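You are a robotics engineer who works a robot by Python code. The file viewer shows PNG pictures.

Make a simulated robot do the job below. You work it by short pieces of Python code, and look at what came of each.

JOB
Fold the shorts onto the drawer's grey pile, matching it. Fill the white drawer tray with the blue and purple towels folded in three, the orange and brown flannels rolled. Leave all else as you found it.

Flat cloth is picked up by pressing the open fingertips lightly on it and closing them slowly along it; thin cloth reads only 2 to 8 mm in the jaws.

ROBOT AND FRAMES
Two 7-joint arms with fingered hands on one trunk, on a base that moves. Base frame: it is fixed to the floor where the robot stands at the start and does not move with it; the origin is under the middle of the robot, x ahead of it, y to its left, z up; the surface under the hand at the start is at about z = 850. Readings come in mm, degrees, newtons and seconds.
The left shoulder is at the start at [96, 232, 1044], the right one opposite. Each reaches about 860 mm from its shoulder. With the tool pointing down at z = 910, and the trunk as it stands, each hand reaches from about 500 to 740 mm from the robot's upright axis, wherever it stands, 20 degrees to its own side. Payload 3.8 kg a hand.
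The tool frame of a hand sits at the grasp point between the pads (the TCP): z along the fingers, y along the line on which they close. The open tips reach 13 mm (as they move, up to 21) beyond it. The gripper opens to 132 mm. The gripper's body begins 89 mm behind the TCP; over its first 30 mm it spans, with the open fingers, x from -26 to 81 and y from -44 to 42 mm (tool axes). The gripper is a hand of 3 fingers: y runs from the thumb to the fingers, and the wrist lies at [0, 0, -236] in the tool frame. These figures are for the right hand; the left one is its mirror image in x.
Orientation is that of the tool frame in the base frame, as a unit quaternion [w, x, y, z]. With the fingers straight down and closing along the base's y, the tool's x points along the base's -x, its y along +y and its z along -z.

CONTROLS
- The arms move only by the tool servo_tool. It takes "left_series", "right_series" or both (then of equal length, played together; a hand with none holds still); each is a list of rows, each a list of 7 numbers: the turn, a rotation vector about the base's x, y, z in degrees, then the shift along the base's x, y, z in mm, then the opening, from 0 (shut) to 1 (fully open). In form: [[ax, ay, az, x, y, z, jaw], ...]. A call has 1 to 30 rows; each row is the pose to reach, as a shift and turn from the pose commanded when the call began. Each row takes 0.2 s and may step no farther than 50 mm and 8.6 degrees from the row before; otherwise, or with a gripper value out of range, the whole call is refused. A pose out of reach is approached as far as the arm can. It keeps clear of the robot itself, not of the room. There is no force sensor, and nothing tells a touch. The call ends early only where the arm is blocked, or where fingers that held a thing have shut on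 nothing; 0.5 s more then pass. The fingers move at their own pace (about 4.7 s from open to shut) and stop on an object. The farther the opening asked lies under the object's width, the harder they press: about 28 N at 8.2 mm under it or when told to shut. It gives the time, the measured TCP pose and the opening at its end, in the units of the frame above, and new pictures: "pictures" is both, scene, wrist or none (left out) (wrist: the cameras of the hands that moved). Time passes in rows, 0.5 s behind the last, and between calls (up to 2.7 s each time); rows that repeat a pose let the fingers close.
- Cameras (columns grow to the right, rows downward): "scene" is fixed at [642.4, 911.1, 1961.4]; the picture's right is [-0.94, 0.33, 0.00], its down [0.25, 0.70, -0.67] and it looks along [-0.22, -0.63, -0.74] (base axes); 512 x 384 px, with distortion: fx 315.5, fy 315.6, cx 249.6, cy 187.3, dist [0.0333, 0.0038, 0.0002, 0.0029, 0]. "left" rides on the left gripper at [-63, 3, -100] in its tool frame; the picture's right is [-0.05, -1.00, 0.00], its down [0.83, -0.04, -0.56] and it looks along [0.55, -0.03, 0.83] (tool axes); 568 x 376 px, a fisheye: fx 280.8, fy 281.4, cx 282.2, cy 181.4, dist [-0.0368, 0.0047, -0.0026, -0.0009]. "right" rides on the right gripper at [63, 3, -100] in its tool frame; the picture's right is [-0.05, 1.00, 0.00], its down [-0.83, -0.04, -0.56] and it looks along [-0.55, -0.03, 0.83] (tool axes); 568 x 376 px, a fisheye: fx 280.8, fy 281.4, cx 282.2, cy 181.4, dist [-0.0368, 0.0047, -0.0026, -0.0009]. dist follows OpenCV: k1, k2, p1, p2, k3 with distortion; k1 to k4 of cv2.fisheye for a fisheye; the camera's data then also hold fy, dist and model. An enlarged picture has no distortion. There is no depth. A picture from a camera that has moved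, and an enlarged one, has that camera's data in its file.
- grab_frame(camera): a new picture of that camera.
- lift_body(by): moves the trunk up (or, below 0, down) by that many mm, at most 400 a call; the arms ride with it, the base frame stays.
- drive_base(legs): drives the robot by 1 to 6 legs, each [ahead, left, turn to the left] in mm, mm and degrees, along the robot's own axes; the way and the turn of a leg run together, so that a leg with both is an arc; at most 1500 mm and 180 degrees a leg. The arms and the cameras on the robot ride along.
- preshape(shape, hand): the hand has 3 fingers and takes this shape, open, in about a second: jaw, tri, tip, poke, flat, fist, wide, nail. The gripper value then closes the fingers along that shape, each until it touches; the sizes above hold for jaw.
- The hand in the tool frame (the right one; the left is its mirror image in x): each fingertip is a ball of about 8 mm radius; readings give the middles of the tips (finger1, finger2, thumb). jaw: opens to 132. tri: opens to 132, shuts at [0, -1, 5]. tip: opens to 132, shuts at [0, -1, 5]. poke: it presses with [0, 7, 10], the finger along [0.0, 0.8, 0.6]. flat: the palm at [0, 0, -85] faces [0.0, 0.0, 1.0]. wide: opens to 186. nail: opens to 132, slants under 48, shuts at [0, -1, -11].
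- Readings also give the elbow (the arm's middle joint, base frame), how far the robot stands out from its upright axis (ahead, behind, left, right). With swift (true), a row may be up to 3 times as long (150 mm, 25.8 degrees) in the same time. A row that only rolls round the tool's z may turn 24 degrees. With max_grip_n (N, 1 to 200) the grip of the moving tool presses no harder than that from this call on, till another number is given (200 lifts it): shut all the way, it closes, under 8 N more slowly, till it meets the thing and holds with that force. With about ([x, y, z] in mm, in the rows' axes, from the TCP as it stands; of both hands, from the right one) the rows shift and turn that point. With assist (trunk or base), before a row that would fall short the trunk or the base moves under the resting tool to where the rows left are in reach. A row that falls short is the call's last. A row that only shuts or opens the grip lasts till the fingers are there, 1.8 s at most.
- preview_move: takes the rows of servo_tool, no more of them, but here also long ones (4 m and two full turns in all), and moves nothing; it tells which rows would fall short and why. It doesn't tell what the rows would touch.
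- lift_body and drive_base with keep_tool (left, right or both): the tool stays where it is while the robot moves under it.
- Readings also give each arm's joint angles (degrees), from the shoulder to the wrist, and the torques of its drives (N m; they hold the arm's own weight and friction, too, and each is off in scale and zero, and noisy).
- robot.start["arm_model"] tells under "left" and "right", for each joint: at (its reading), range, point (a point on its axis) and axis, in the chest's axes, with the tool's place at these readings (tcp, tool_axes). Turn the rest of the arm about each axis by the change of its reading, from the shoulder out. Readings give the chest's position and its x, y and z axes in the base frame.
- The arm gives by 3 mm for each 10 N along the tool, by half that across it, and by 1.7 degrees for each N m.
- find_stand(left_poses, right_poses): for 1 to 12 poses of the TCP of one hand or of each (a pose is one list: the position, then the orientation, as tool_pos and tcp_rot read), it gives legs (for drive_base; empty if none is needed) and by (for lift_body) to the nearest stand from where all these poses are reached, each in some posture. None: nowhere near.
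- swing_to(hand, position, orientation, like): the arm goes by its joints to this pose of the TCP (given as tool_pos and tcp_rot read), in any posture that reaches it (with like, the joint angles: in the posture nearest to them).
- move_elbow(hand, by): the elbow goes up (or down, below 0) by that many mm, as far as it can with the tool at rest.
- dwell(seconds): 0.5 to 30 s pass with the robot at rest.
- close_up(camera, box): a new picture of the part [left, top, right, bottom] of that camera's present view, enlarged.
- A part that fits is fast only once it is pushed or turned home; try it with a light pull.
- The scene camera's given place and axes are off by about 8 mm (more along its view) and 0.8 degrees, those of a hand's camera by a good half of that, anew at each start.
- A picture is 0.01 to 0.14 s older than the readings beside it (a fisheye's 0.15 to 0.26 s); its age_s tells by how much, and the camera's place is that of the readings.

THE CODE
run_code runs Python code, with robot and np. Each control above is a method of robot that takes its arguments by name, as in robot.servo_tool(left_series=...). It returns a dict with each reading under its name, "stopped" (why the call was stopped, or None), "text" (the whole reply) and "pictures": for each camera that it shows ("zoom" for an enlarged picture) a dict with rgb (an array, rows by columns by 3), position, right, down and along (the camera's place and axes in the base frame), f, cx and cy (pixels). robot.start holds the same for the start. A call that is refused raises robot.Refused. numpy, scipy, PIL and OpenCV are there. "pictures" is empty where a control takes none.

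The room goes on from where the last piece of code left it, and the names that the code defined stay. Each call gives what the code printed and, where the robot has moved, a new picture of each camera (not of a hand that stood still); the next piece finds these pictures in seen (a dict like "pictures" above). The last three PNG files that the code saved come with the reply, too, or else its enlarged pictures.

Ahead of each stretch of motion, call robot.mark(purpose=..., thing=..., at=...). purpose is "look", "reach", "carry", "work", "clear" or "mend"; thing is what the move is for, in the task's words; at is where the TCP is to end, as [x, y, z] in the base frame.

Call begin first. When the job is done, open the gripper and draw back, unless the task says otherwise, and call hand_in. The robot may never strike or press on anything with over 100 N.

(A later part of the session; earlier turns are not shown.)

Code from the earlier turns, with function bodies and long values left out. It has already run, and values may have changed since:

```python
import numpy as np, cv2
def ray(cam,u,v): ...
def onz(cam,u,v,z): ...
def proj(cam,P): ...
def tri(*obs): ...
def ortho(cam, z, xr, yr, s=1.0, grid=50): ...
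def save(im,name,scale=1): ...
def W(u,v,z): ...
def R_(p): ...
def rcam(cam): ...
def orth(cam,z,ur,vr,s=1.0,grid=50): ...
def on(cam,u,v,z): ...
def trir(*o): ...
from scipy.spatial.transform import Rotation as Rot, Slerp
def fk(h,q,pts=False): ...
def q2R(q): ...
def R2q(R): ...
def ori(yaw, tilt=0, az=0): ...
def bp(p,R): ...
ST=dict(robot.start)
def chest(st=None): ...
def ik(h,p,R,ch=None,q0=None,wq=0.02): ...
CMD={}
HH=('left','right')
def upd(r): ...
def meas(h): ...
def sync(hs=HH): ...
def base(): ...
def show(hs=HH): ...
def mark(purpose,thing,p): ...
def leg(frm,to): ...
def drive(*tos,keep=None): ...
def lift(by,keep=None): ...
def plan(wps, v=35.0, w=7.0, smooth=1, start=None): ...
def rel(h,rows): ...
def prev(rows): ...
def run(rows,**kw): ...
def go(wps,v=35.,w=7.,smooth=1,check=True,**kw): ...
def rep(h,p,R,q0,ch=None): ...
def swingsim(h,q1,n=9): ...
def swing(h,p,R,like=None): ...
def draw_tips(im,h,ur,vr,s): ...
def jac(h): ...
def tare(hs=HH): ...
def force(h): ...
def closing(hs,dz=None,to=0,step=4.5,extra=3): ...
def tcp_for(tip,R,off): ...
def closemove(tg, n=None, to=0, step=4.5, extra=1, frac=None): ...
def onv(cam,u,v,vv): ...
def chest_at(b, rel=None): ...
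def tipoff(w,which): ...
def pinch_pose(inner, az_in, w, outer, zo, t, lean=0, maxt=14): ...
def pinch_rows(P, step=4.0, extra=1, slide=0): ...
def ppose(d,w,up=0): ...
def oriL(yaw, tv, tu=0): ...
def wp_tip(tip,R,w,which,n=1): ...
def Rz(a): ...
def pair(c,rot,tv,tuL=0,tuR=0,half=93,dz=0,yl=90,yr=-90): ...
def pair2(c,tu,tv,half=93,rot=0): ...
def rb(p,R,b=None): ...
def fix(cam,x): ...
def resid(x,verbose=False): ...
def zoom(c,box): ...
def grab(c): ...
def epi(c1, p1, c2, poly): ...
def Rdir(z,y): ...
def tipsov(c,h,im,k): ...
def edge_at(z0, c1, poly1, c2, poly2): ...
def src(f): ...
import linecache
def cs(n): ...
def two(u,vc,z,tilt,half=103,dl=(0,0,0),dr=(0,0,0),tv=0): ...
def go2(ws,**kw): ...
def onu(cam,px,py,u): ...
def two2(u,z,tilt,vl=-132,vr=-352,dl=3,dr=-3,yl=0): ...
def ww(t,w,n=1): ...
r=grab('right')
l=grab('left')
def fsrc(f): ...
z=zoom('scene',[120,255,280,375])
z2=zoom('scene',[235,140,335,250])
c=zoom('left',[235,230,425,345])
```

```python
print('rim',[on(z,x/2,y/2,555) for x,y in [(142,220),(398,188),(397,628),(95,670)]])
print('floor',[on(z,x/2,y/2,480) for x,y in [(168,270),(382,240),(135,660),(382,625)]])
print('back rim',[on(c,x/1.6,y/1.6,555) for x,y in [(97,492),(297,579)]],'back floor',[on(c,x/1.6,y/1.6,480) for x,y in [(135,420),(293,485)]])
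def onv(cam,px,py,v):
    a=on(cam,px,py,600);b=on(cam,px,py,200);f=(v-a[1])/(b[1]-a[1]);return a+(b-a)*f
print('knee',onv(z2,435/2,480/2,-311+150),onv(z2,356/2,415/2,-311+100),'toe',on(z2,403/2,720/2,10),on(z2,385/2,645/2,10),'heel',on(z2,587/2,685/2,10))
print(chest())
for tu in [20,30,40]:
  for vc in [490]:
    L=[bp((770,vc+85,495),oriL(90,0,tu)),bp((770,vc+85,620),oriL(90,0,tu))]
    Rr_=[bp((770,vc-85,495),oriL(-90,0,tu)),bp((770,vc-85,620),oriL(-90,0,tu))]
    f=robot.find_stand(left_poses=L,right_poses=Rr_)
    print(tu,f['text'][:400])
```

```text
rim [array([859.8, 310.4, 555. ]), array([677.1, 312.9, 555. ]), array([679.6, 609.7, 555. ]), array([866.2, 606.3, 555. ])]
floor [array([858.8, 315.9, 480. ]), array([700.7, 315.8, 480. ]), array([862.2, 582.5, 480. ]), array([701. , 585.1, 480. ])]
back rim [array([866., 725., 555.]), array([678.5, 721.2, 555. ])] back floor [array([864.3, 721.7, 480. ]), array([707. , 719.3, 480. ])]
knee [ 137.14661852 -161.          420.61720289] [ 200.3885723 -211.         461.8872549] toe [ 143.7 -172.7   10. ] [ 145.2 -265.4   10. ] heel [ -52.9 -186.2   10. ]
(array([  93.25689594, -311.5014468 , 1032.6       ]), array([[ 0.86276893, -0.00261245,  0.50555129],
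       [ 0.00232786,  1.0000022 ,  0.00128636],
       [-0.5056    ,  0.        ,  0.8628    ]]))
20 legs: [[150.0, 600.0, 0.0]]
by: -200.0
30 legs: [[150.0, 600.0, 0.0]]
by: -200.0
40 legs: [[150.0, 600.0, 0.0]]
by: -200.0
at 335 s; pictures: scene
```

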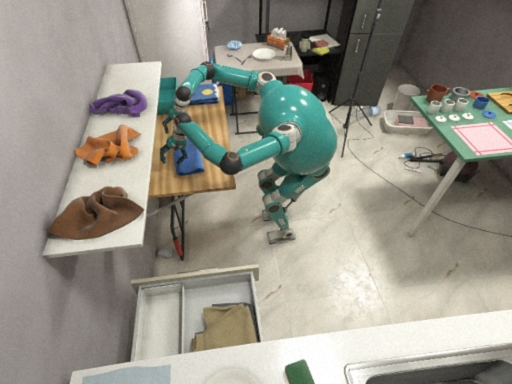

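```python
def relch(dz,dx=0,dp=0):
    return (np.array([50+dx,0,1031+dz]),Rot.from_euler('y',30.4+dp,degrees=True).as_matrix())
print(relch(0)[1].round(2), chest()[1].round(2))
qL=np.array([117.8,66.3,-67.1,97,-98.6,87.5,-30]);qR=np.array([126.1,47.3,-73.2,89,-99.6,88.5,-20])
for b_,dz in [((150,200,22),-60),((150,220,18),-100)]:
    ch=chest_at(b_,relch(dz,10,3));print(b_,dz)
    for z_,u_ in [(800,740),(620,770),(495,770)]:
        rep('left',np.array([u_,575,z_]),oriL(90,0,30),qL,ch);rep('right',np.array([u_,405,z_]),oriL(-90,0,30),qR,ch)
r=grab('right'); l=grab('left')
o=np.hstack([orth(l,860,(490,710),(-240,-60),3,20),orth(r,860,(490,710),(-420,-240),3,20)]); save(o,'o.png',1)
```

```text
[[ 0.86  0.    0.51]
 [ 0.    1.    0.  ]
 [-0.51  0.    0.86]] [[ 0.86 -0.    0.51]
 [ 0.    1.    0.  ]
 [-0.51  0.    0.86]]
(150, 200, 22) -60
left [740 575 800] [ 113.   61.  -68.   91. -105.   69.  -54.] 0.0 elbow [358. 715. 984.] wrist [ 622.  575. 1005.]
right [740 405 800] [ 125.   40.  -79.   91. -113.   94.   10.] 0.0 elbow [ 648.  107. 1010.] wrist [ 622.  405. 1005.]
left [770 575 620] [ 101.   50.  -76.   76. -116.   51.  -54.] 0.0 elbow [383. 683. 899.] wrist [652. 575. 825.]
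right [770 405 620] [ 109.   33.  -85.   79. -129.   79.   11.] 0.0 elbow [640. 117. 906.] wrist [652. 405. 825.]
left [770 575 495] [  93.   39.  -80.   57. -118.   37.  -59.] 0.0 elbow [392. 640. 834.] wrist [652. 575. 700.]
right [770 405 495] [  99.   23.  -90.   61. -136.   66.   11.] 0.0 elbow [606. 142. 835.] wrist [652. 405. 700.]
(150, 220, 18) -100
left [740 575 800] [ 115.   67.  -66.   96. -103.   74.  -50.] 0.0 elbow [372. 734. 964.] wrist [ 622.  575. 1005.]
right [740 405 800] [ 130.   38.  -77.   90. -110.   95.    6.] 0.0 elbow [634. 106. 993.] wrist [ 622.  405. 1005.]
left [770 575 620] [ 102.   57.  -74.   86. -117.   56.  -48.] 0.0 elbow [393. 714. 882.] wrist [652. 575. 825.]
right [770 405 620] [ 113.   33.  -84.   81. -126.   81.    8.] 0.0 elbow [634. 113. 888.] wrist [652. 405. 825.]
left [770 575 495] [  93.   48.  -79.   73. -124.   43.  -48.] 0.0 elbow [401. 685. 819.] wrist [652. 575. 700.]
right [770 405 495] [ 103.   24.  -89.   67. -134.   70.    9.] 0.0 elbow [609. 133. 817.] wrist [652. 405. 700.]
at 335 s; pictures: o.png
```

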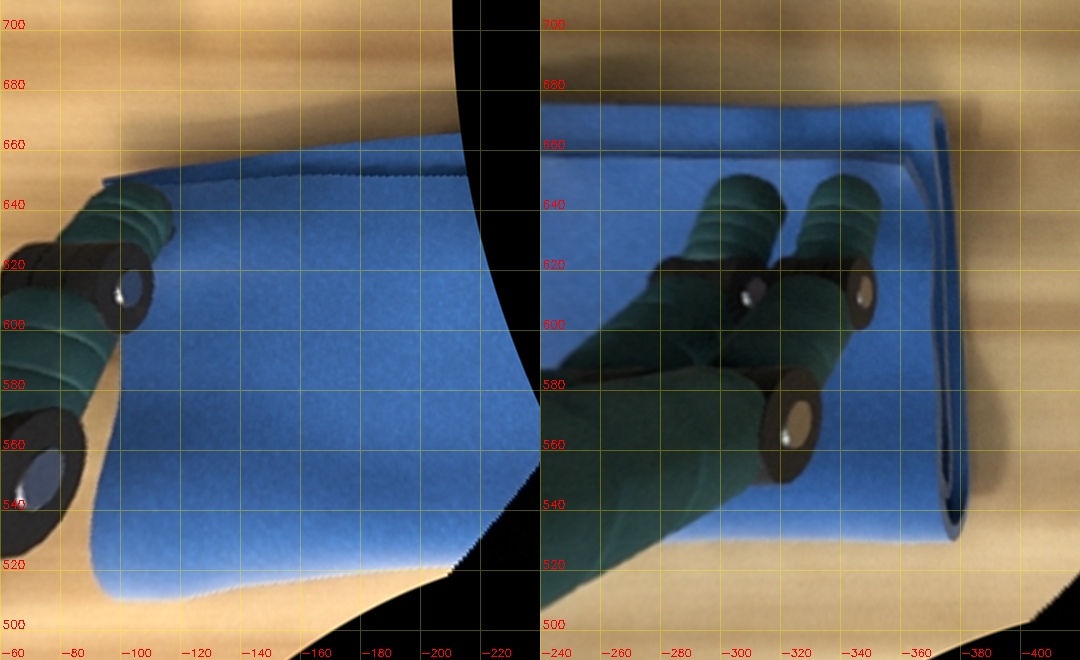

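```python
P={'left':dict(inner=(590,-165),az_in=-86,outer='fingers',zo=856.5,t=8,lean=-10,slide=0.0,wend=22,maxt=11),
   'right':dict(inner=(601,-312),az_in=92,outer='fingers',zo=860,t=8,lean=10,slide=0.0,wend=22,maxt=11)}
for h in HH: print(ppose(P[h],68)[0].round(1),ppose(P[h],68)[1][:,2].round(2))
mark('reach','blue towel',(600,-355,872))
go({h:[ppose(P[h],68,40),ppose(P[h],68,0)+(5,)] for h in HH},v=20,w=8.3)
show()
r=grab('right'); l=grab('left')
save(np.hstack([r['rgb'],l['rgb']]),'r.png',1.5)
z=zoom('scene',[160,115,240,190]); save(z['rgb'],'z.png',2)
```

```text
[ 587.  -121.9  867.2] [ 0.18 -0.08 -0.98]
[ 602.5 -355.2  870.7] [ 0.17  0.1  -0.98]
17 rows: every row is in reach
left tcp [ 586.7 -121.3  868.4] cmd [ 587.  -121.9  867.2] z [ 0.18 -0.08 -0.98] y [-0.05  0.99 -0.09] w 67.5 elbow [ 374.9  143.  1073. ] 
   q [111.6, 74.1, -66.6, 108.6, -87.9, 85.0, -25.6] tq [14.36, 5.1, 4.53, 0.18, 0.05, -0.48, -0.03] 
   tips [[-11.8, 41.7, 4.9], [11.6, 41.4, 5.0], [-0.3, -43.2, 4.4]]
right tcp [ 601.8 -355.2  872.5] cmd [ 602.5 -355.2  870.7] z [ 0.17  0.1  -0.98] y [ 0.05 -0.99 -0.09] w 68.0 elbow [ 444.1 -653.8 1079.8] 
   q [121.0, 52.2, -72.6, 96.9, -89.5, 85.1, -20.0] tq [18.96, 1.96, 4.69, -0.69, 0.14, -0.07, -0.06] 
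   tips [[12.5, 41.3, 6.9], [-12.1, 41.7, 5.0], [0.5, -43.5, 3.6]]
base [ 4.300e+01 -3.114e+02  3.000e-01] chest [  94. -311. 1028.] trunk [-330.0, 151.0] out [620.0, 280.0, 520.0, 400.0] t 338.9
at 339 s; pictures: scene, right, left, r.png, z.png
```

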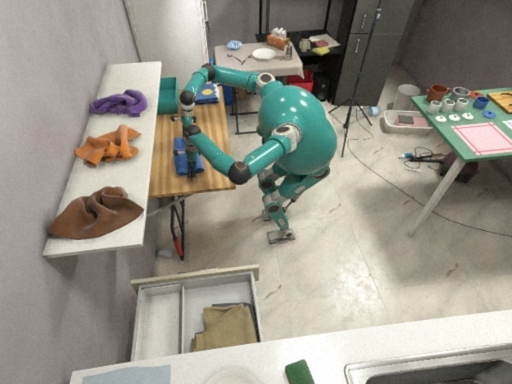

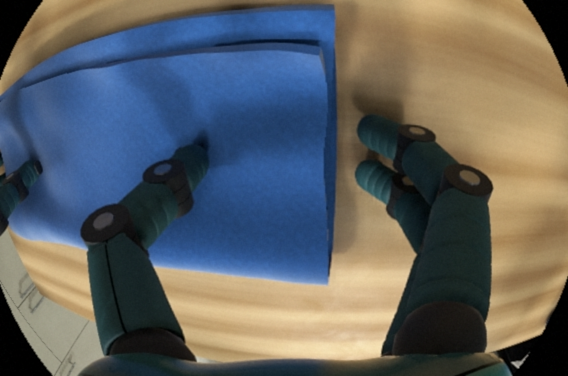

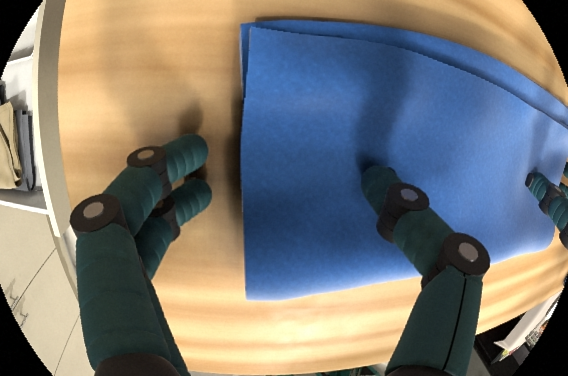

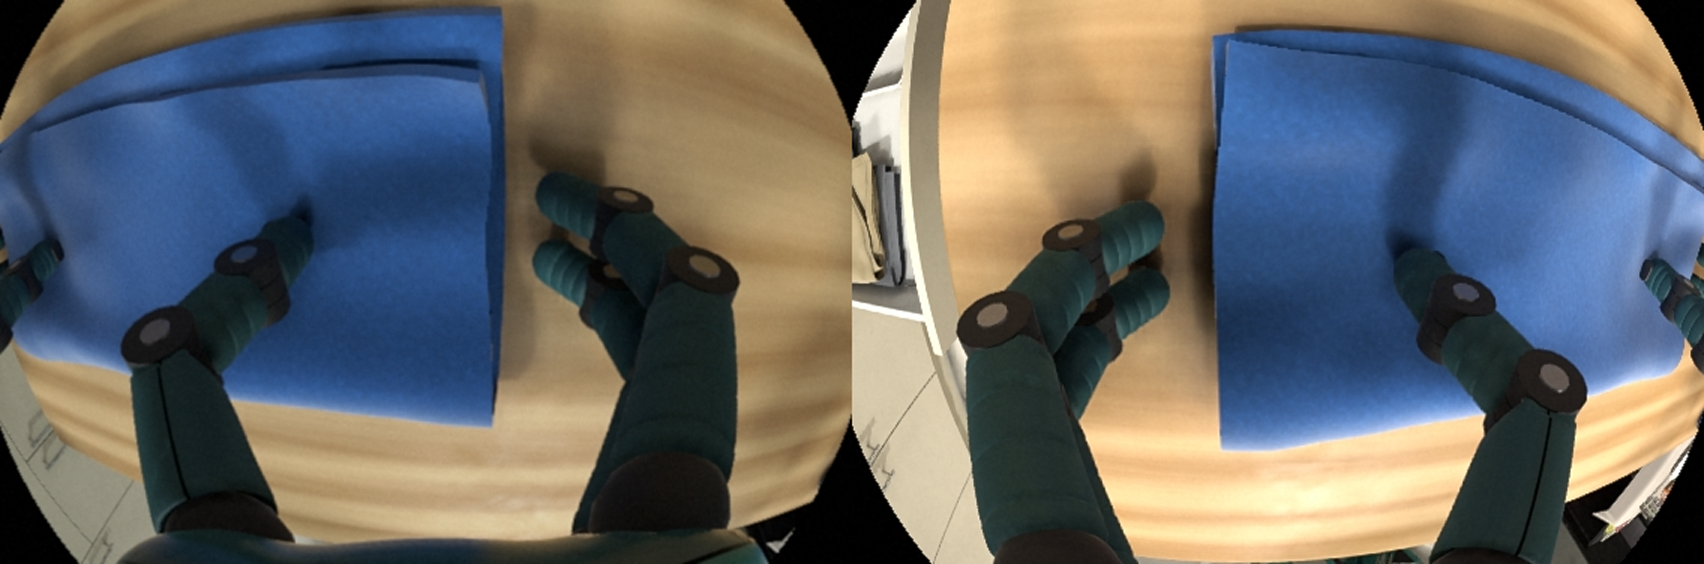

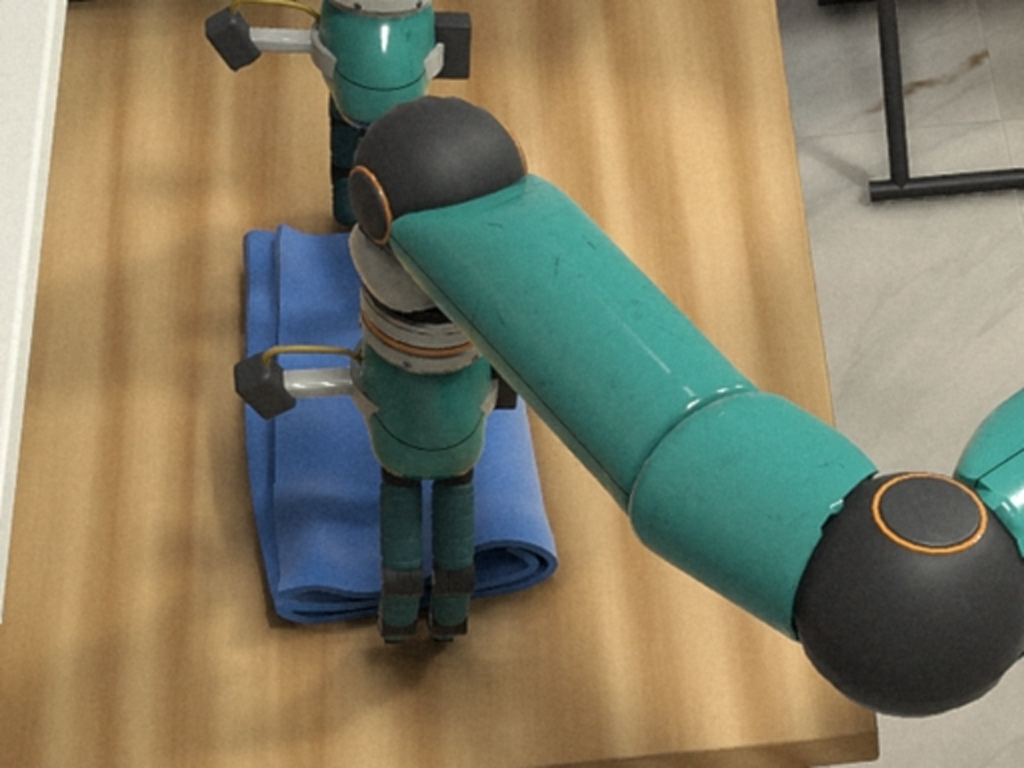

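```python
mark('reach','blue towel',(600,-332,870))
run(pinch_rows(P,step=4.5,extra=1),max_grip_n=14)
show()
r=grab('right'); l=grab('left')
save(np.hstack([r['rgb'],l['rgb']]),'r.png',1.5)
z=zoom('scene',[160,115,240,190]); save(z['rgb'],'z.png',2)
```

```text
left tcp [ 588.  -143.8  866.9] cmd [ 588.6 -144.7  866.8] z [ 0.19 -0.18 -0.97] y [-0.04  0.98 -0.19] w 18.5 elbow [ 374.6  144.  1066.1] 
   q [109.6, 73.8, -64.7, 108.8, -86.7, 80.4, -25.6] tq [14.83, 5.63, 5.04, 0.21, 0.1, -0.43, -0.07] 
   tips [[-11.8, 15.1, 4.2], [12.6, 15.1, 4.5], [0.3, -13.8, 1.7]]
right tcp [ 601.2 -332.5  871.9] cmd [ 601.7 -332.4  870.3] z [ 0.17  0.2  -0.97] y [ 0.07 -0.98 -0.19] w 18.2 elbow [ 444.8 -652.7 1071. ] 
   q [119.2, 51.5, -70.6, 96.7, -89.0, 81.2, -20.3] tq [18.79, 2.49, 4.94, -0.31, -0.05, -0.18, -0.05] 
   tips [[12.0, 15.1, 3.8], [-12.3, 15.7, 4.1], [-0.2, -14.0, 2.3]]
base [ 4.300e+01 -3.114e+02  3.000e-01] chest [  94. -311. 1028.] trunk [-330.0, 151.0] out [620.0, 280.0, 520.0, 400.0] t 342.8
at 343 s; pictures: scene, right, left, r.png, z.png
```

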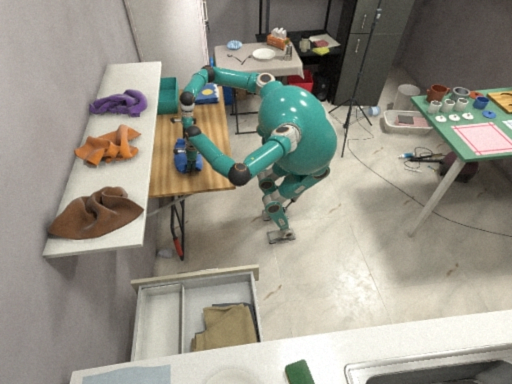

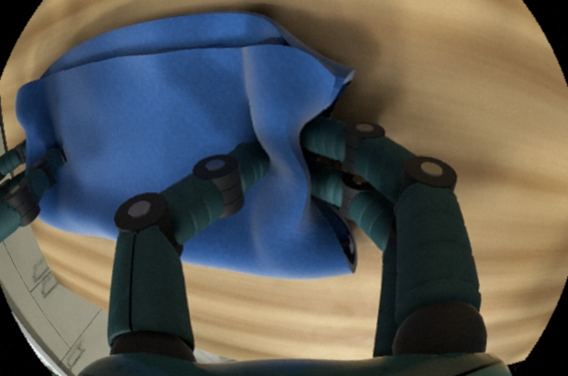

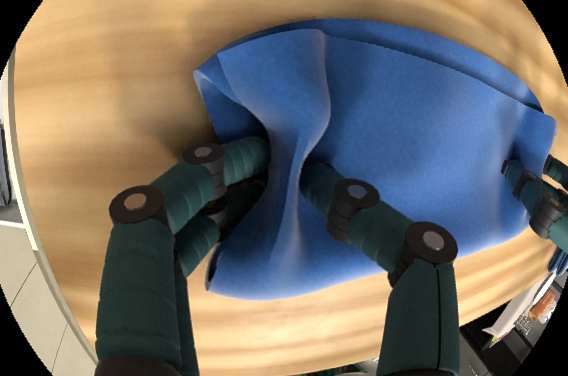

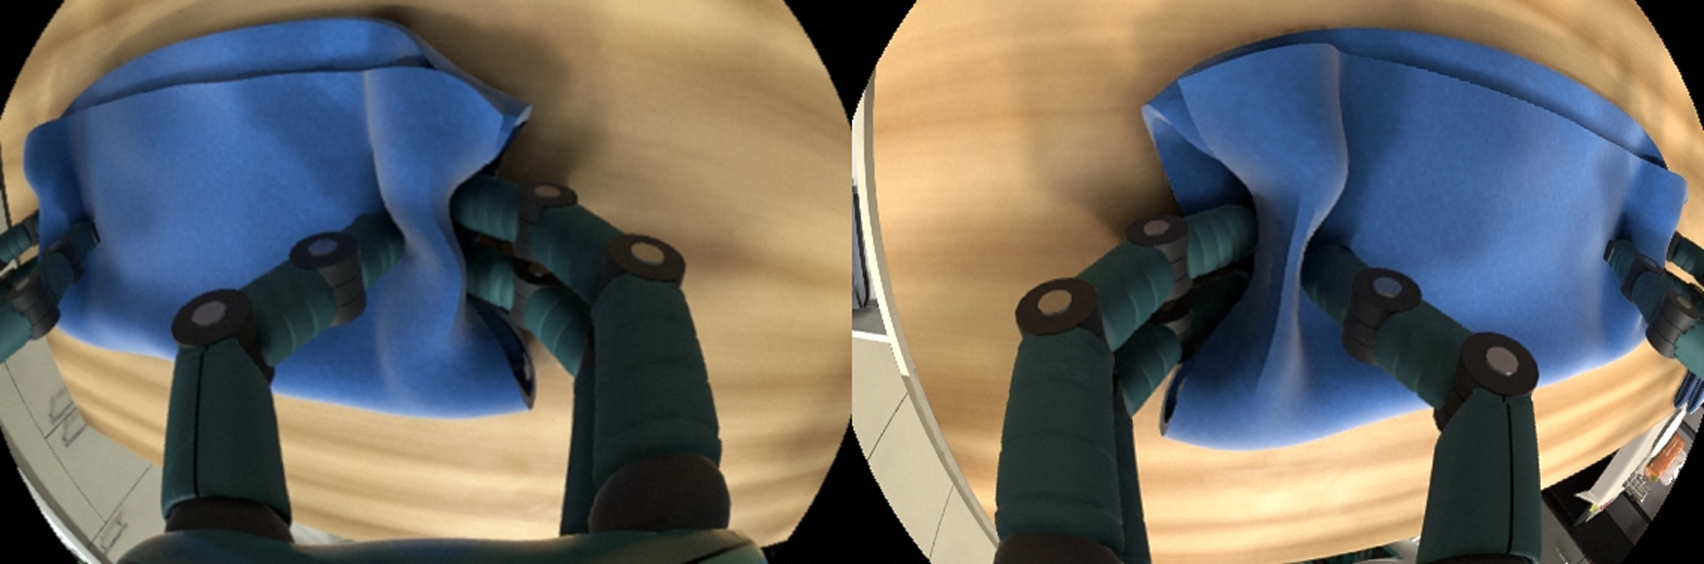

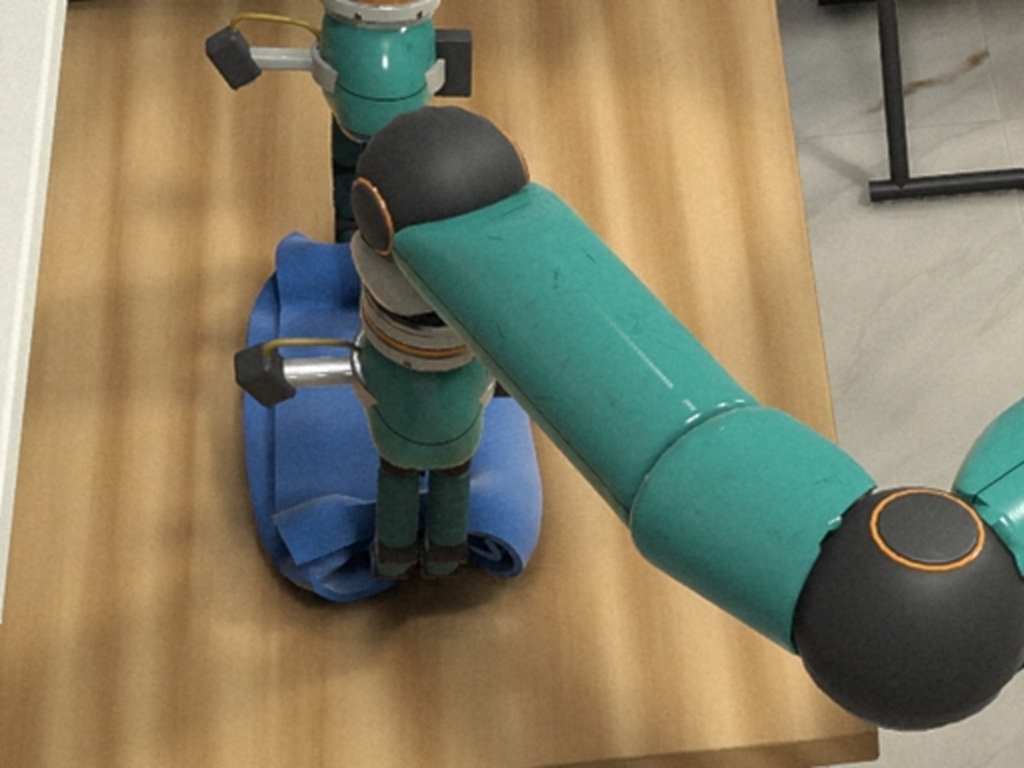

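```python
G={}
def setG():
    c=(CMD['left'][0]+CMD['right'][0])/2;d=CMD['left'][0]-CMD['right'][0];yaw=np.degrees(np.arctan2(-d[0],d[1]))
    for h in HH: G[h]=(Rz(-yaw)@(CMD[h][0]-c),Rz(-yaw)@CMD[h][1])
    print(c,yaw)
def rig(c,yaw=0,tu=0,sp=0,w=None,n=1):
    M=Rz(yaw)@Rot.from_euler('y',-tu,degrees=True).as_matrix()
    return tuple((np.array(c,float)+M@(G[h][0]+[0,sp*(1 if h=='left' else -1),0]),M@G[h][1],w,n) for h in HH)
setG()
mark('carry','blue towel',(560,-380,940))
r=go2([rig((594,-239,895),4,0,-1,n=3),rig((580,-265,935),0,8,-1),rig((560,-290,945),-6,14,-1)],v=20)
show()
r=grab('right'); l=grab('left')
save(np.hstack([r['rgb'],l['rgb']]),'r.png',1.5)
z=zoom('scene',[160,105,240,180]); save(z['rgb'],'z.png',2)
```

```text
[ 595.12540316 -238.51963179  868.54429901] 4.00219581352322
8 rows: every row is in reach
left tcp [ 570.1 -197.1  943.3] cmd [ 570.2 -197.5  943.3] z [ 0.38 -0.23 -0.9 ] y [ 0.18  0.97 -0.18] w 18.0 elbow [ 379.8  132.8 1094.9] 
   q [116.0, 72.6, -60.1, 118.9, -91.9, 81.0, -23.1] tq [15.78, 4.82, 5.2, -0.76, -0.22, -0.58, -0.12] 
   tips [[-12.1, 14.1, 4.1], [12.0, 13.5, 3.8], [0.3, -13.8, 1.7]]
right tcp [ 549.7 -382.7  947. ] cmd [ 549.8 -382.5  946.7] z [ 0.42  0.14 -0.9 ] y [-0.06 -0.98 -0.18] w 10.8 elbow [ 408.  -709.8 1120.1] 
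   q [125.2, 64.5, -67.4, 121.5, -95.3, 85.8, 2.6] tq [16.12, 2.55, 5.36, -1.23, -0.59, -0.33, -0.08] 
   tips [[11.5, 12.8, 5.4], [-12.0, 13.1, 4.7], [0.6, -12.7, 3.1]]
base [ 4.290e+01 -3.115e+02  3.000e-01] chest [  94. -311. 1031.] trunk [-330.0, 151.0] out [560.0, 280.0, 510.0, 460.0] t 344.9
at 345 s; pictures: scene, right, left, r.png, z.png
```

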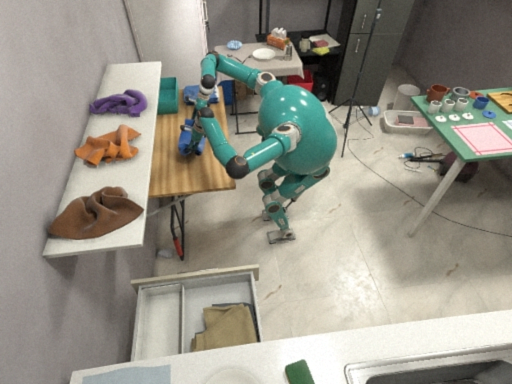

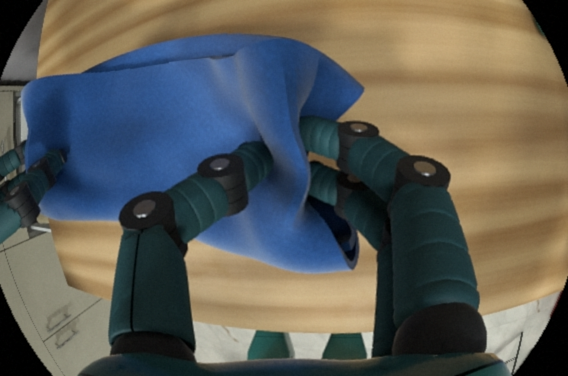

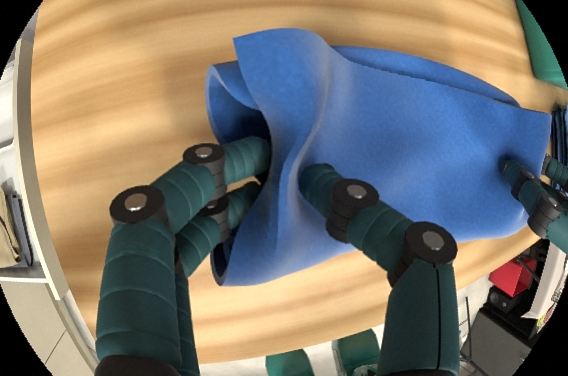

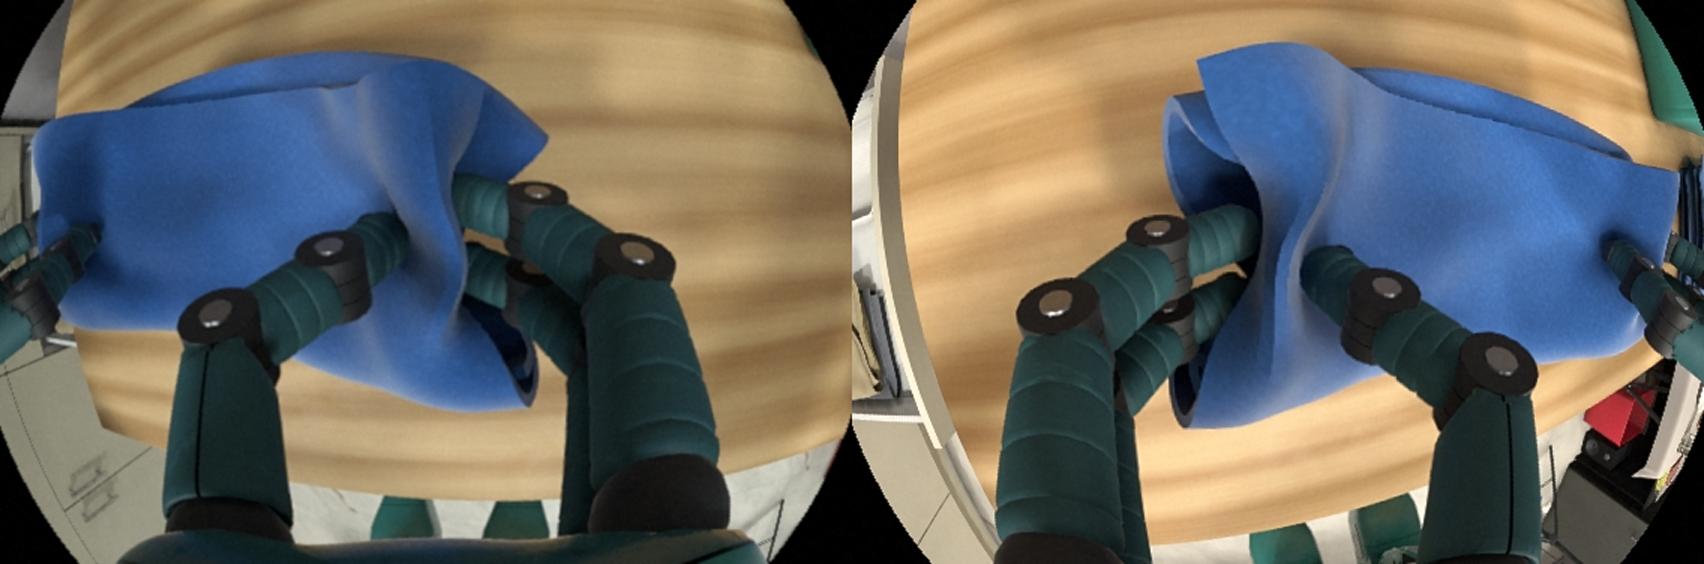

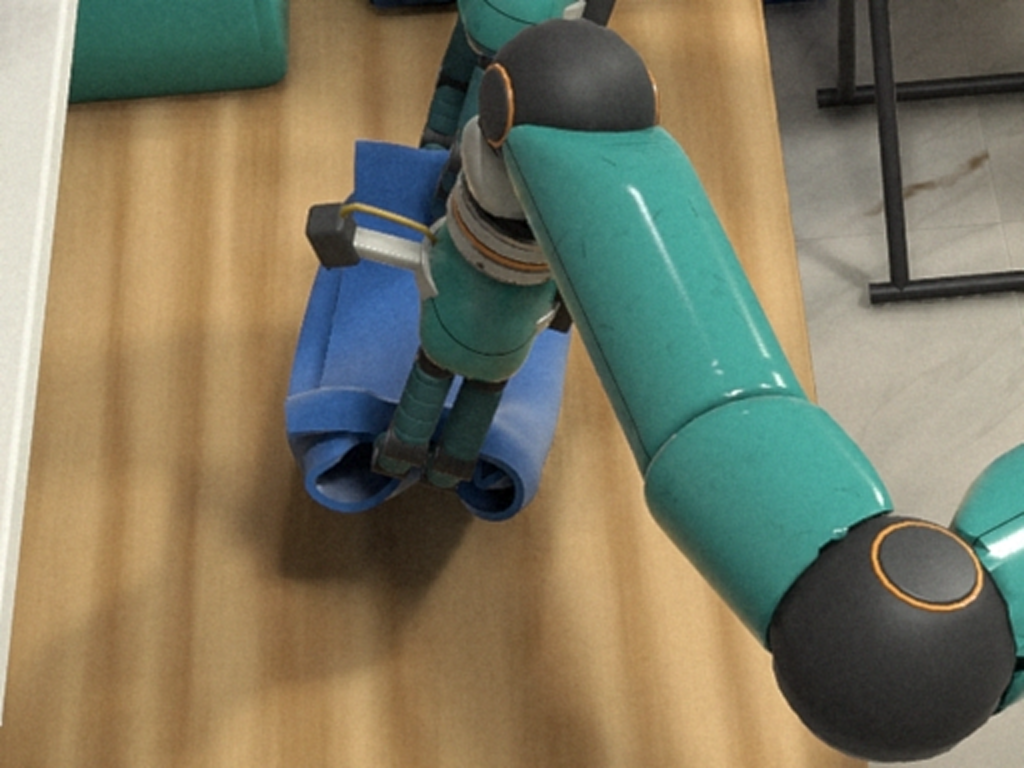

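```python
mark('carry','blue towel',(650,300,945))
r=drive((148,178,22))
show()
z=zoom('scene',[110,190,330,375]); save(z['rgb'],'z.png',2)
r=grab('right'); l=grab('left')
save(np.hstack([r['rgb'],l['rgb']]),'r.png',1.5)
```

```text
left tcp [596.7 479.1 942.8] cmd [596.7 479.1 942.8] z [ 0.43 -0.08 -0.9 ] y [-0.2   0.96 -0.18] w 11.2 elbow [ 296.4  714.5 1094.9] 
   q [115.9, 72.6, -60.1, 118.9, -91.8, 80.9, -23.1] tq [16.13, 4.3, 5.38, -0.84, -0.32, -0.41, 0.02] 
   tips [[-11.7, 12.6, 4.7], [12.5, 13.5, 4.9], [0.4, -12.8, 3.5]]
right tcp [647.9 299.1 946.9] cmd [647.9 299.1 946.9] z [ 0.34  0.29 -0.9 ] y [ 0.31 -0.93 -0.18] w 7.5 elbow [ 638.8  -57.4 1120.1] 
   q [125.1, 64.6, -67.3, 121.6, -95.4, 85.7, 2.6] tq [15.99, 2.36, 5.15, -1.77, -0.5, -0.32, -0.1] 
   tips [[11.9, 10.1, 4.5], [-12.6, 12.1, 4.9], [0.2, -11.9, 3.9]]
base [152.2 176.5  22. ] chest [ 198.  194. 1031.] trunk [-332.0, 150.0] out [560.0, 280.0, 510.0, 460.0] t 349.6
at 350 s; pictures: scene, right, left, z.png, r.png
```

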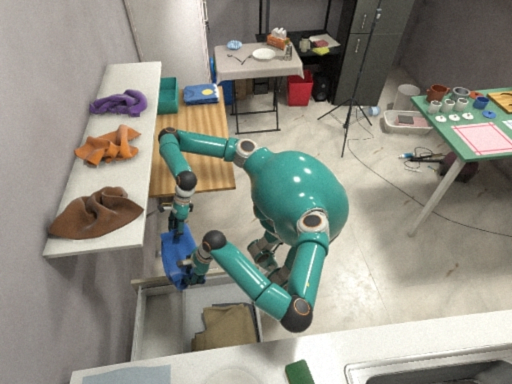

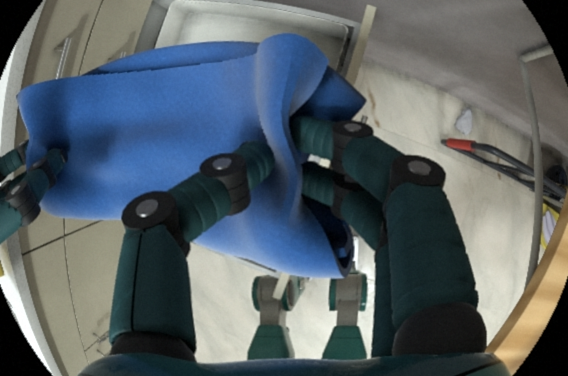

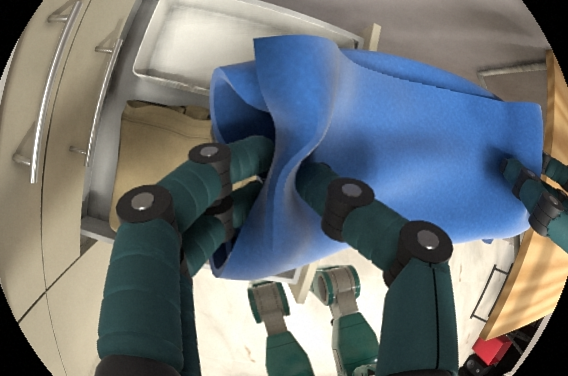

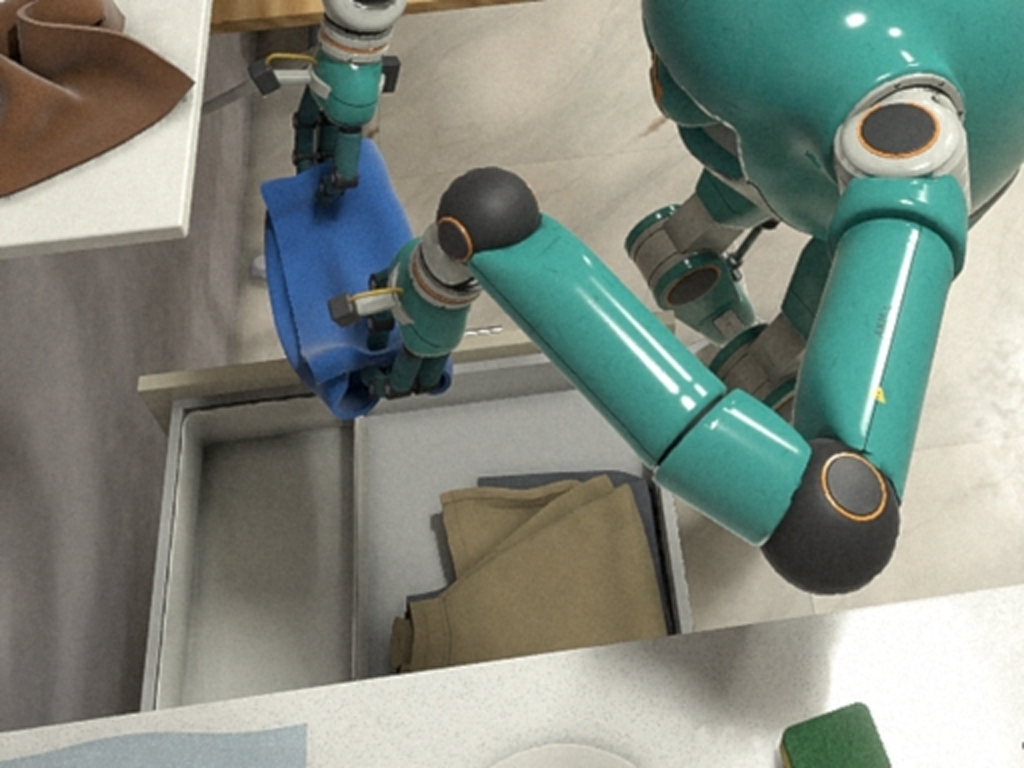

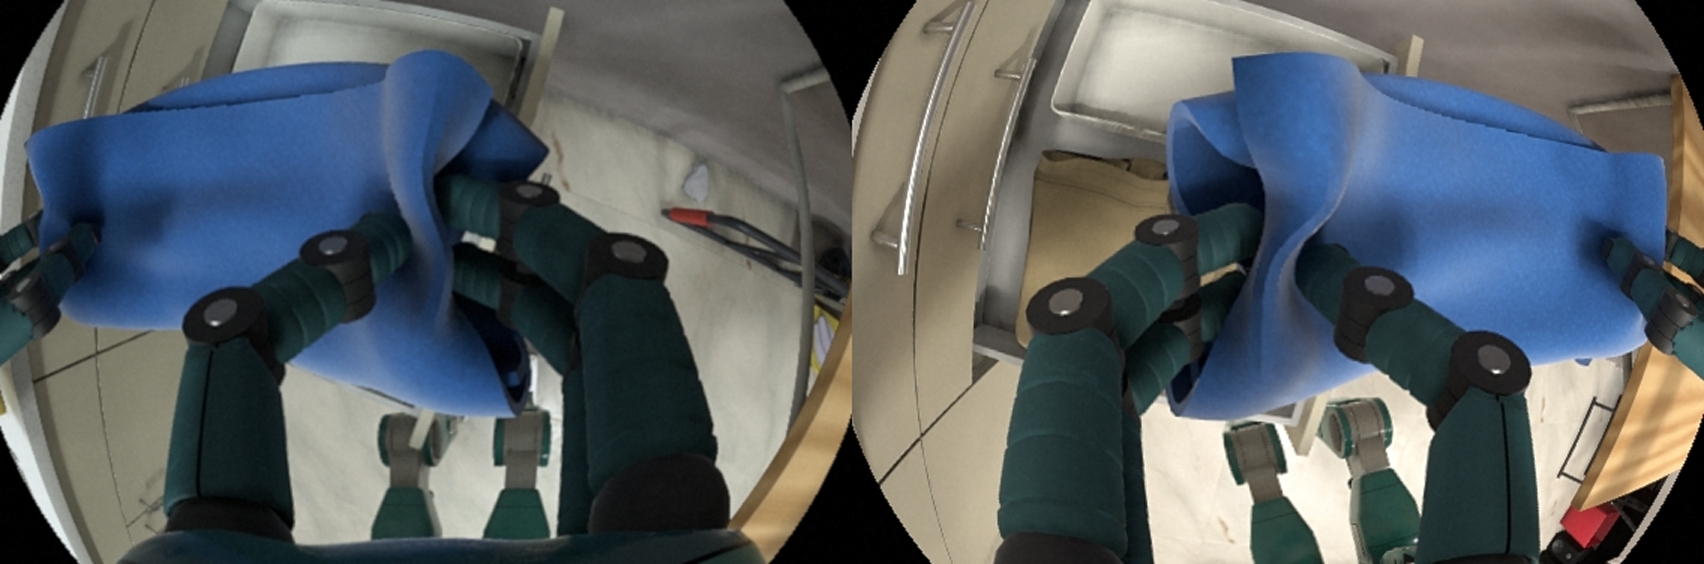

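```python
print('knee',trir((l,(1255-852)/1.5,428/1.5),(r,405/1.5,416/1.5)),'corner',trir((l,(1302-852)/1.5,452/1.5),(r,416/1.5,448/1.5)))
ws=[rig((690,410,850),12,16,-1),rig((750,440,720),3,18,-1),rig((765,485,600),0,18,-1),rig((765,490,500),0,18,-1)]
for ch,nm in [(chest(),'now'),(chest_at(base(),relch(-60,10,3)),'-60')]:
    print(nm);qa={h:np.array(ST[h+'_joint angles']) for h in HH}
    for w_ in ws:
        for i,h in enumerate(HH): qa[h]=rep(h,w_[i][0],w_[i][1],qa[h],ch)
prev(plan({'left':[w[0] for w in ws],'right':[w[1] for w in ws]},v=30))
```

```text
knee (array([284.2, 335.5, 479.6]), array([3.5, 3.5])) corner (array([319.5, 296.5, 596.9]), array([4.6, 4.6]))
now
left [671. 501. 848.] [ 107.   66.  -66.  106. -103.   68.  -35.] 0.0 elbow [ 324.  704. 1043.] wrist [ 562.  524. 1057.]
right [709. 319. 852.] [ 116.   60.  -75.  114. -111.   78.    3.] 0.0 elbow [ 650.  -42. 1068.] wrist [ 617.  255. 1060.]
left [746. 533. 718.] [  97.   53.  -70.   80. -103.   52.  -63.] 0.0 elbow [357. 673. 970.] wrist [635. 572. 923.]
right [754. 347. 722.] [ 105.   48.  -82.   98. -128.   71.   11.] 0.0 elbow [651.   6. 992.] wrist [646. 298. 926.]
left [766. 578. 598.] [ 88.  41. -66.  50. -94.  44. -92.] 0.0 elbow [374. 627. 901.] wrist [657. 623. 803.]
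right [764. 392. 602.] [  98.   32.  -86.   74. -136.   61.   13.] 0.0 elbow [623.  73. 920.] wrist [654. 348. 806.]
left [766. 583. 498.] [  87.   21.  -64.   11.  -74.   37. -126.] 8.2 elbow [408. 530. 860.] wrist [647. 622. 705.]
right [764. 397. 502.] [  90.   20.  -89.   52. -140.   48.   10.] 0.0 elbow [582. 109. 863.] wrist [654. 353. 706.]
-60
left [671. 501. 848.] [115.  68. -62. 107. -97.  75. -35.] 0.0 elbow [ 332.  708. 1005.] wrist [ 562.  524. 1057.]
right [709. 319. 852.] [ 124.   62.  -70.  114. -104.   83.    1.] 0.0 elbow [ 655.  -41. 1033.] wrist [ 617.  255. 1060.]
left [746. 533. 718.] [ 103.   58.  -67.   86. -101.   59.  -59.] 0.0 elbow [360. 689. 936.] wrist [635. 572. 923.]
right [754. 347. 722.] [ 113.   52.  -79.  104. -123.   76.   11.] 0.0 elbow [663.   1. 962.] wrist [646. 298. 926.]
left [766. 578. 598.] [ 94.  50. -67.  65. -97.  48. -81.] 0.0 elbow [369. 665. 873.] wrist [657. 623. 803.]
right [764. 392. 602.] [ 105.   38.  -84.   85. -133.   68.   14.] 0.0 elbow [647.  62. 892.] wrist [654. 348. 806.]
left [766. 583. 498.] [ 88.  39. -65.  46. -93.  41. -96.] 0.0 elbow [381. 622. 819.] wrist [657. 628. 703.]
right [764. 397. 502.] [  98.   29.  -88.   70. -139.   58.   14.] 0.0 elbow [621.  86. 836.] wrist [654. 353. 706.]
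20 rows: left hand would fall short: row 20 (row 20: the arm is stretched; short by 19.0 mm and 0.0 degrees; the last pose is in reach with the trunk moved by -100.0 mm; with assist the robot looks for a place from which the rows are in reach)
at 350 s; pictures: scene
```

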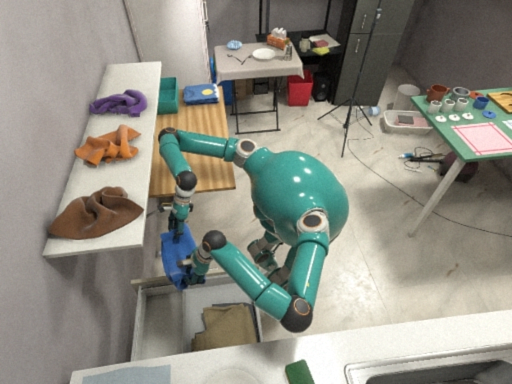

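```python
def rig2(c,yaw,tu,sp,al,ar=0,w=None,n=1):
    a,b=rig(c,yaw,tu,sp,w,n)
    return (a[0],Rot.from_euler('x',al,degrees=True).as_matrix()@a[1],w,n),(b[0],Rot.from_euler('x',ar,degrees=True).as_matrix()@b[1],w,n)
mark('carry','blue towel',(762,390,600))
ws=[rig2((690,405,850),12,16,-1,3),rig2((748,435,720),3,18,-1,8),rig2((762,480,600),0,19,-1,13)]
r=go2(ws,v=32)
show()
z=zoom('scene',[110,230,270,375]); save(z['rgb'],'z.png',2)
r=grab('right'); l=grab('left')
save(np.hstack([r['rgb'],l['rgb']]),'r.png',1.5)
```

```text
14 rows: every row is in reach
left tcp [762.6 572.7 598.7] cmd [762.6 573.1 598.3] z [ 0.48  0.01 -0.88] y [0.09 0.99 0.06] w 8.8 elbow [378.3 631.2 916. ] 
   q [91.6, 41.9, -75.9, 60.8, -114.8, 43.3, -69.9] tq [20.85, 7.38, 4.75, 1.77, -0.17, -0.56, -0.08] 
   tips [[-11.9, 12.0, 5.5], [11.7, 11.5, 5.2], [-0.4, -11.7, 4.3]]
right tcp [761.7 387.7 601.2] cmd [761.4 386.9 601.7] z [ 0.48  0.19 -0.86] y [ 0.06 -0.98 -0.18] w 6.5 elbow [622.1  67.8 916. ] 
   q [96.3, 32.2, -85.3, 76.0, -139.0, 62.1, 13.7] tq [21.0, 2.93, 4.49, 1.58, -0.49, -0.05, -0.05] 
   tips [[11.9, 10.1, 4.5], [-12.6, 12.1, 4.9], [0.0, -11.3, 3.7]]
base [152.2 176.7  22. ] chest [ 198.  195. 1033.] trunk [-332.0, 150.0] out [750.0, 280.0, 400.0, 350.0] t 353.8
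at 354 s; pictures: scene, right, left, z.png, r.png
```

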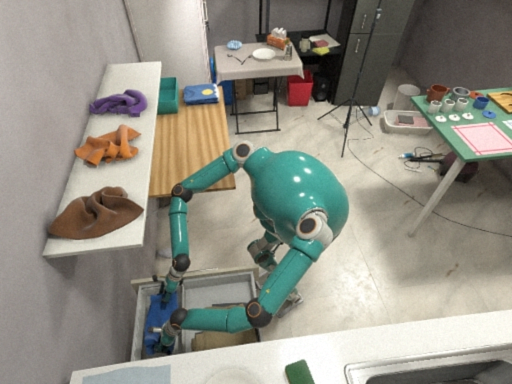

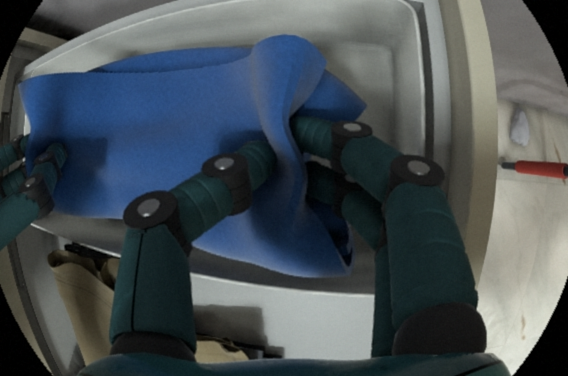

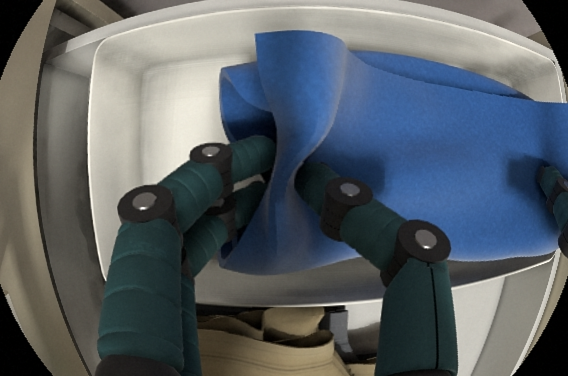

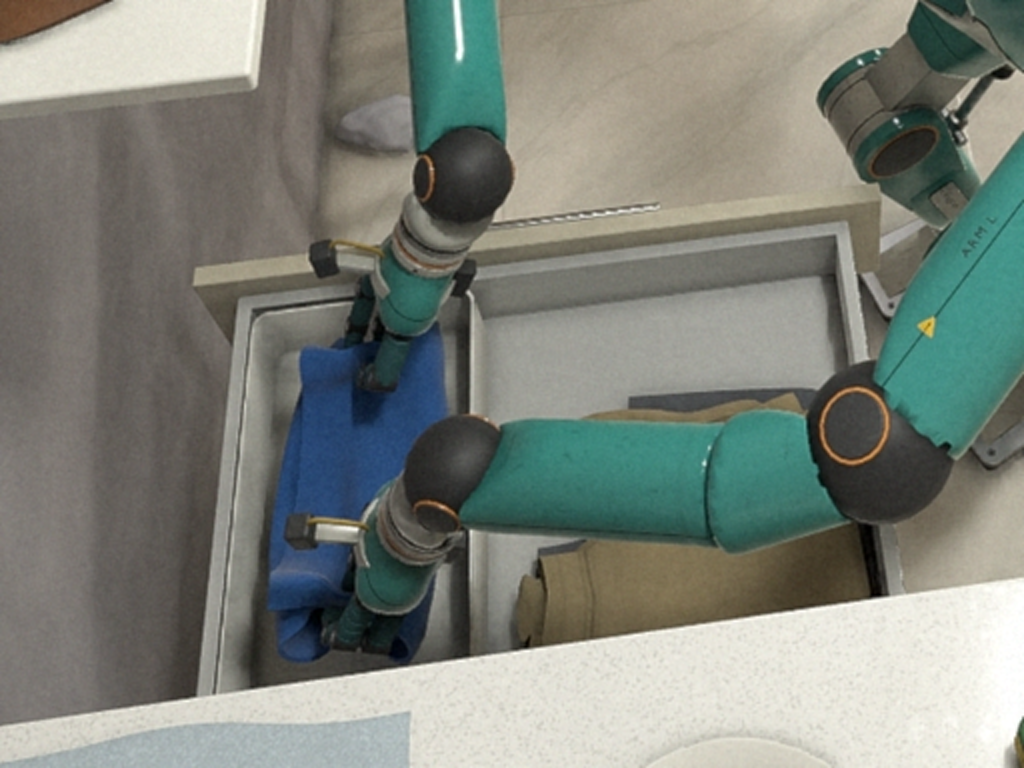

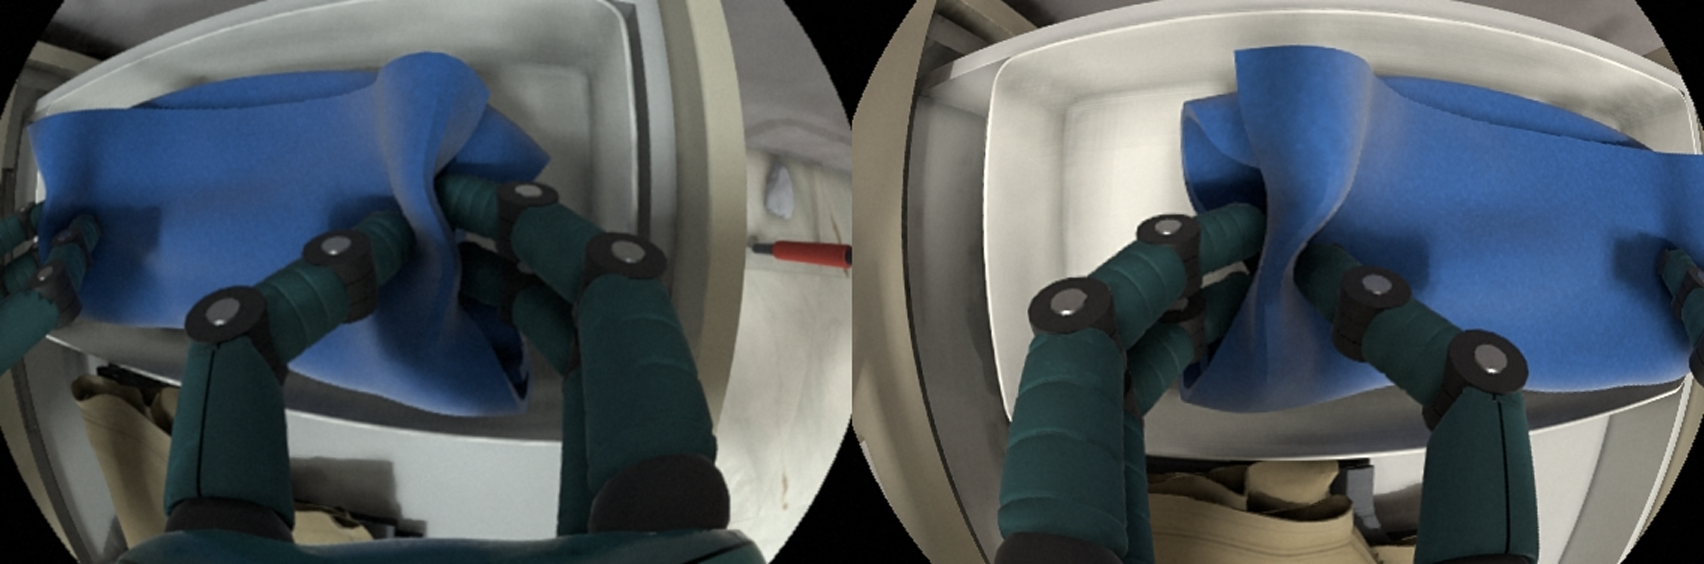

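```python
print('rim corners',trir((l,(1005-852)/1.5,60/1.5),(r,38/1.5,103/1.5)),trir((r,615/1.5,8/1.5),(l,(1683-852)/1.5,92/1.5)))
print('near rim L',[on(l,(x-852)/1.5,y/1.5,555) for x,y in [(1250,458),(1400,452),(1600,412)]],'R',[on(r,x/1.5,y/1.5,555) for x,y in [(300,412),(540,440)]])
print('far rim L',[on(l,(x-852)/1.5,y/1.5,555) for x,y in [(1100,28),(1300,10),(1500,32)]])
print('ends',on(l,(985-852)/1.5,200/1.5,555),on(r,637/1.5,150/1.5,555),'floor',on(l,(1068-852)/1.5,102/1.5,478),on(r,590/1.5,70/1.5,478))
ws=[rig2((768,486,540),0,18,-1,14),rig2((768,486,505),0,18,0,14)]
prev(plan({'left':[w[0] for w in ws],'right':[w[1] for w in ws]},v=15))
```

```text
rim corners (array([857.3, 678.3, 591.9]), array([6.2, 6.2])) (array([865.5, 316.1, 558.8]), array([0.2, 0.2]))
near rim L [array([678.6, 589.2, 555. ]), array([677.9, 522.4, 555. ]), array([678.7, 402. , 555. ])] R [array([677.3, 457.7, 555. ]), array([678.1, 344. , 555. ])]
far rim L [array([874.5, 651.5, 555. ]), array([870.9, 560.9, 555. ]), array([868.1, 467.4, 555. ])]
ends [799.7 714.8 555. ] [801.8 311.3 555. ] floor [869.  710.6 478. ] [866.6 315.1 478. ]
8 rows: every row is in reach
at 354 s; pictures: scene
```

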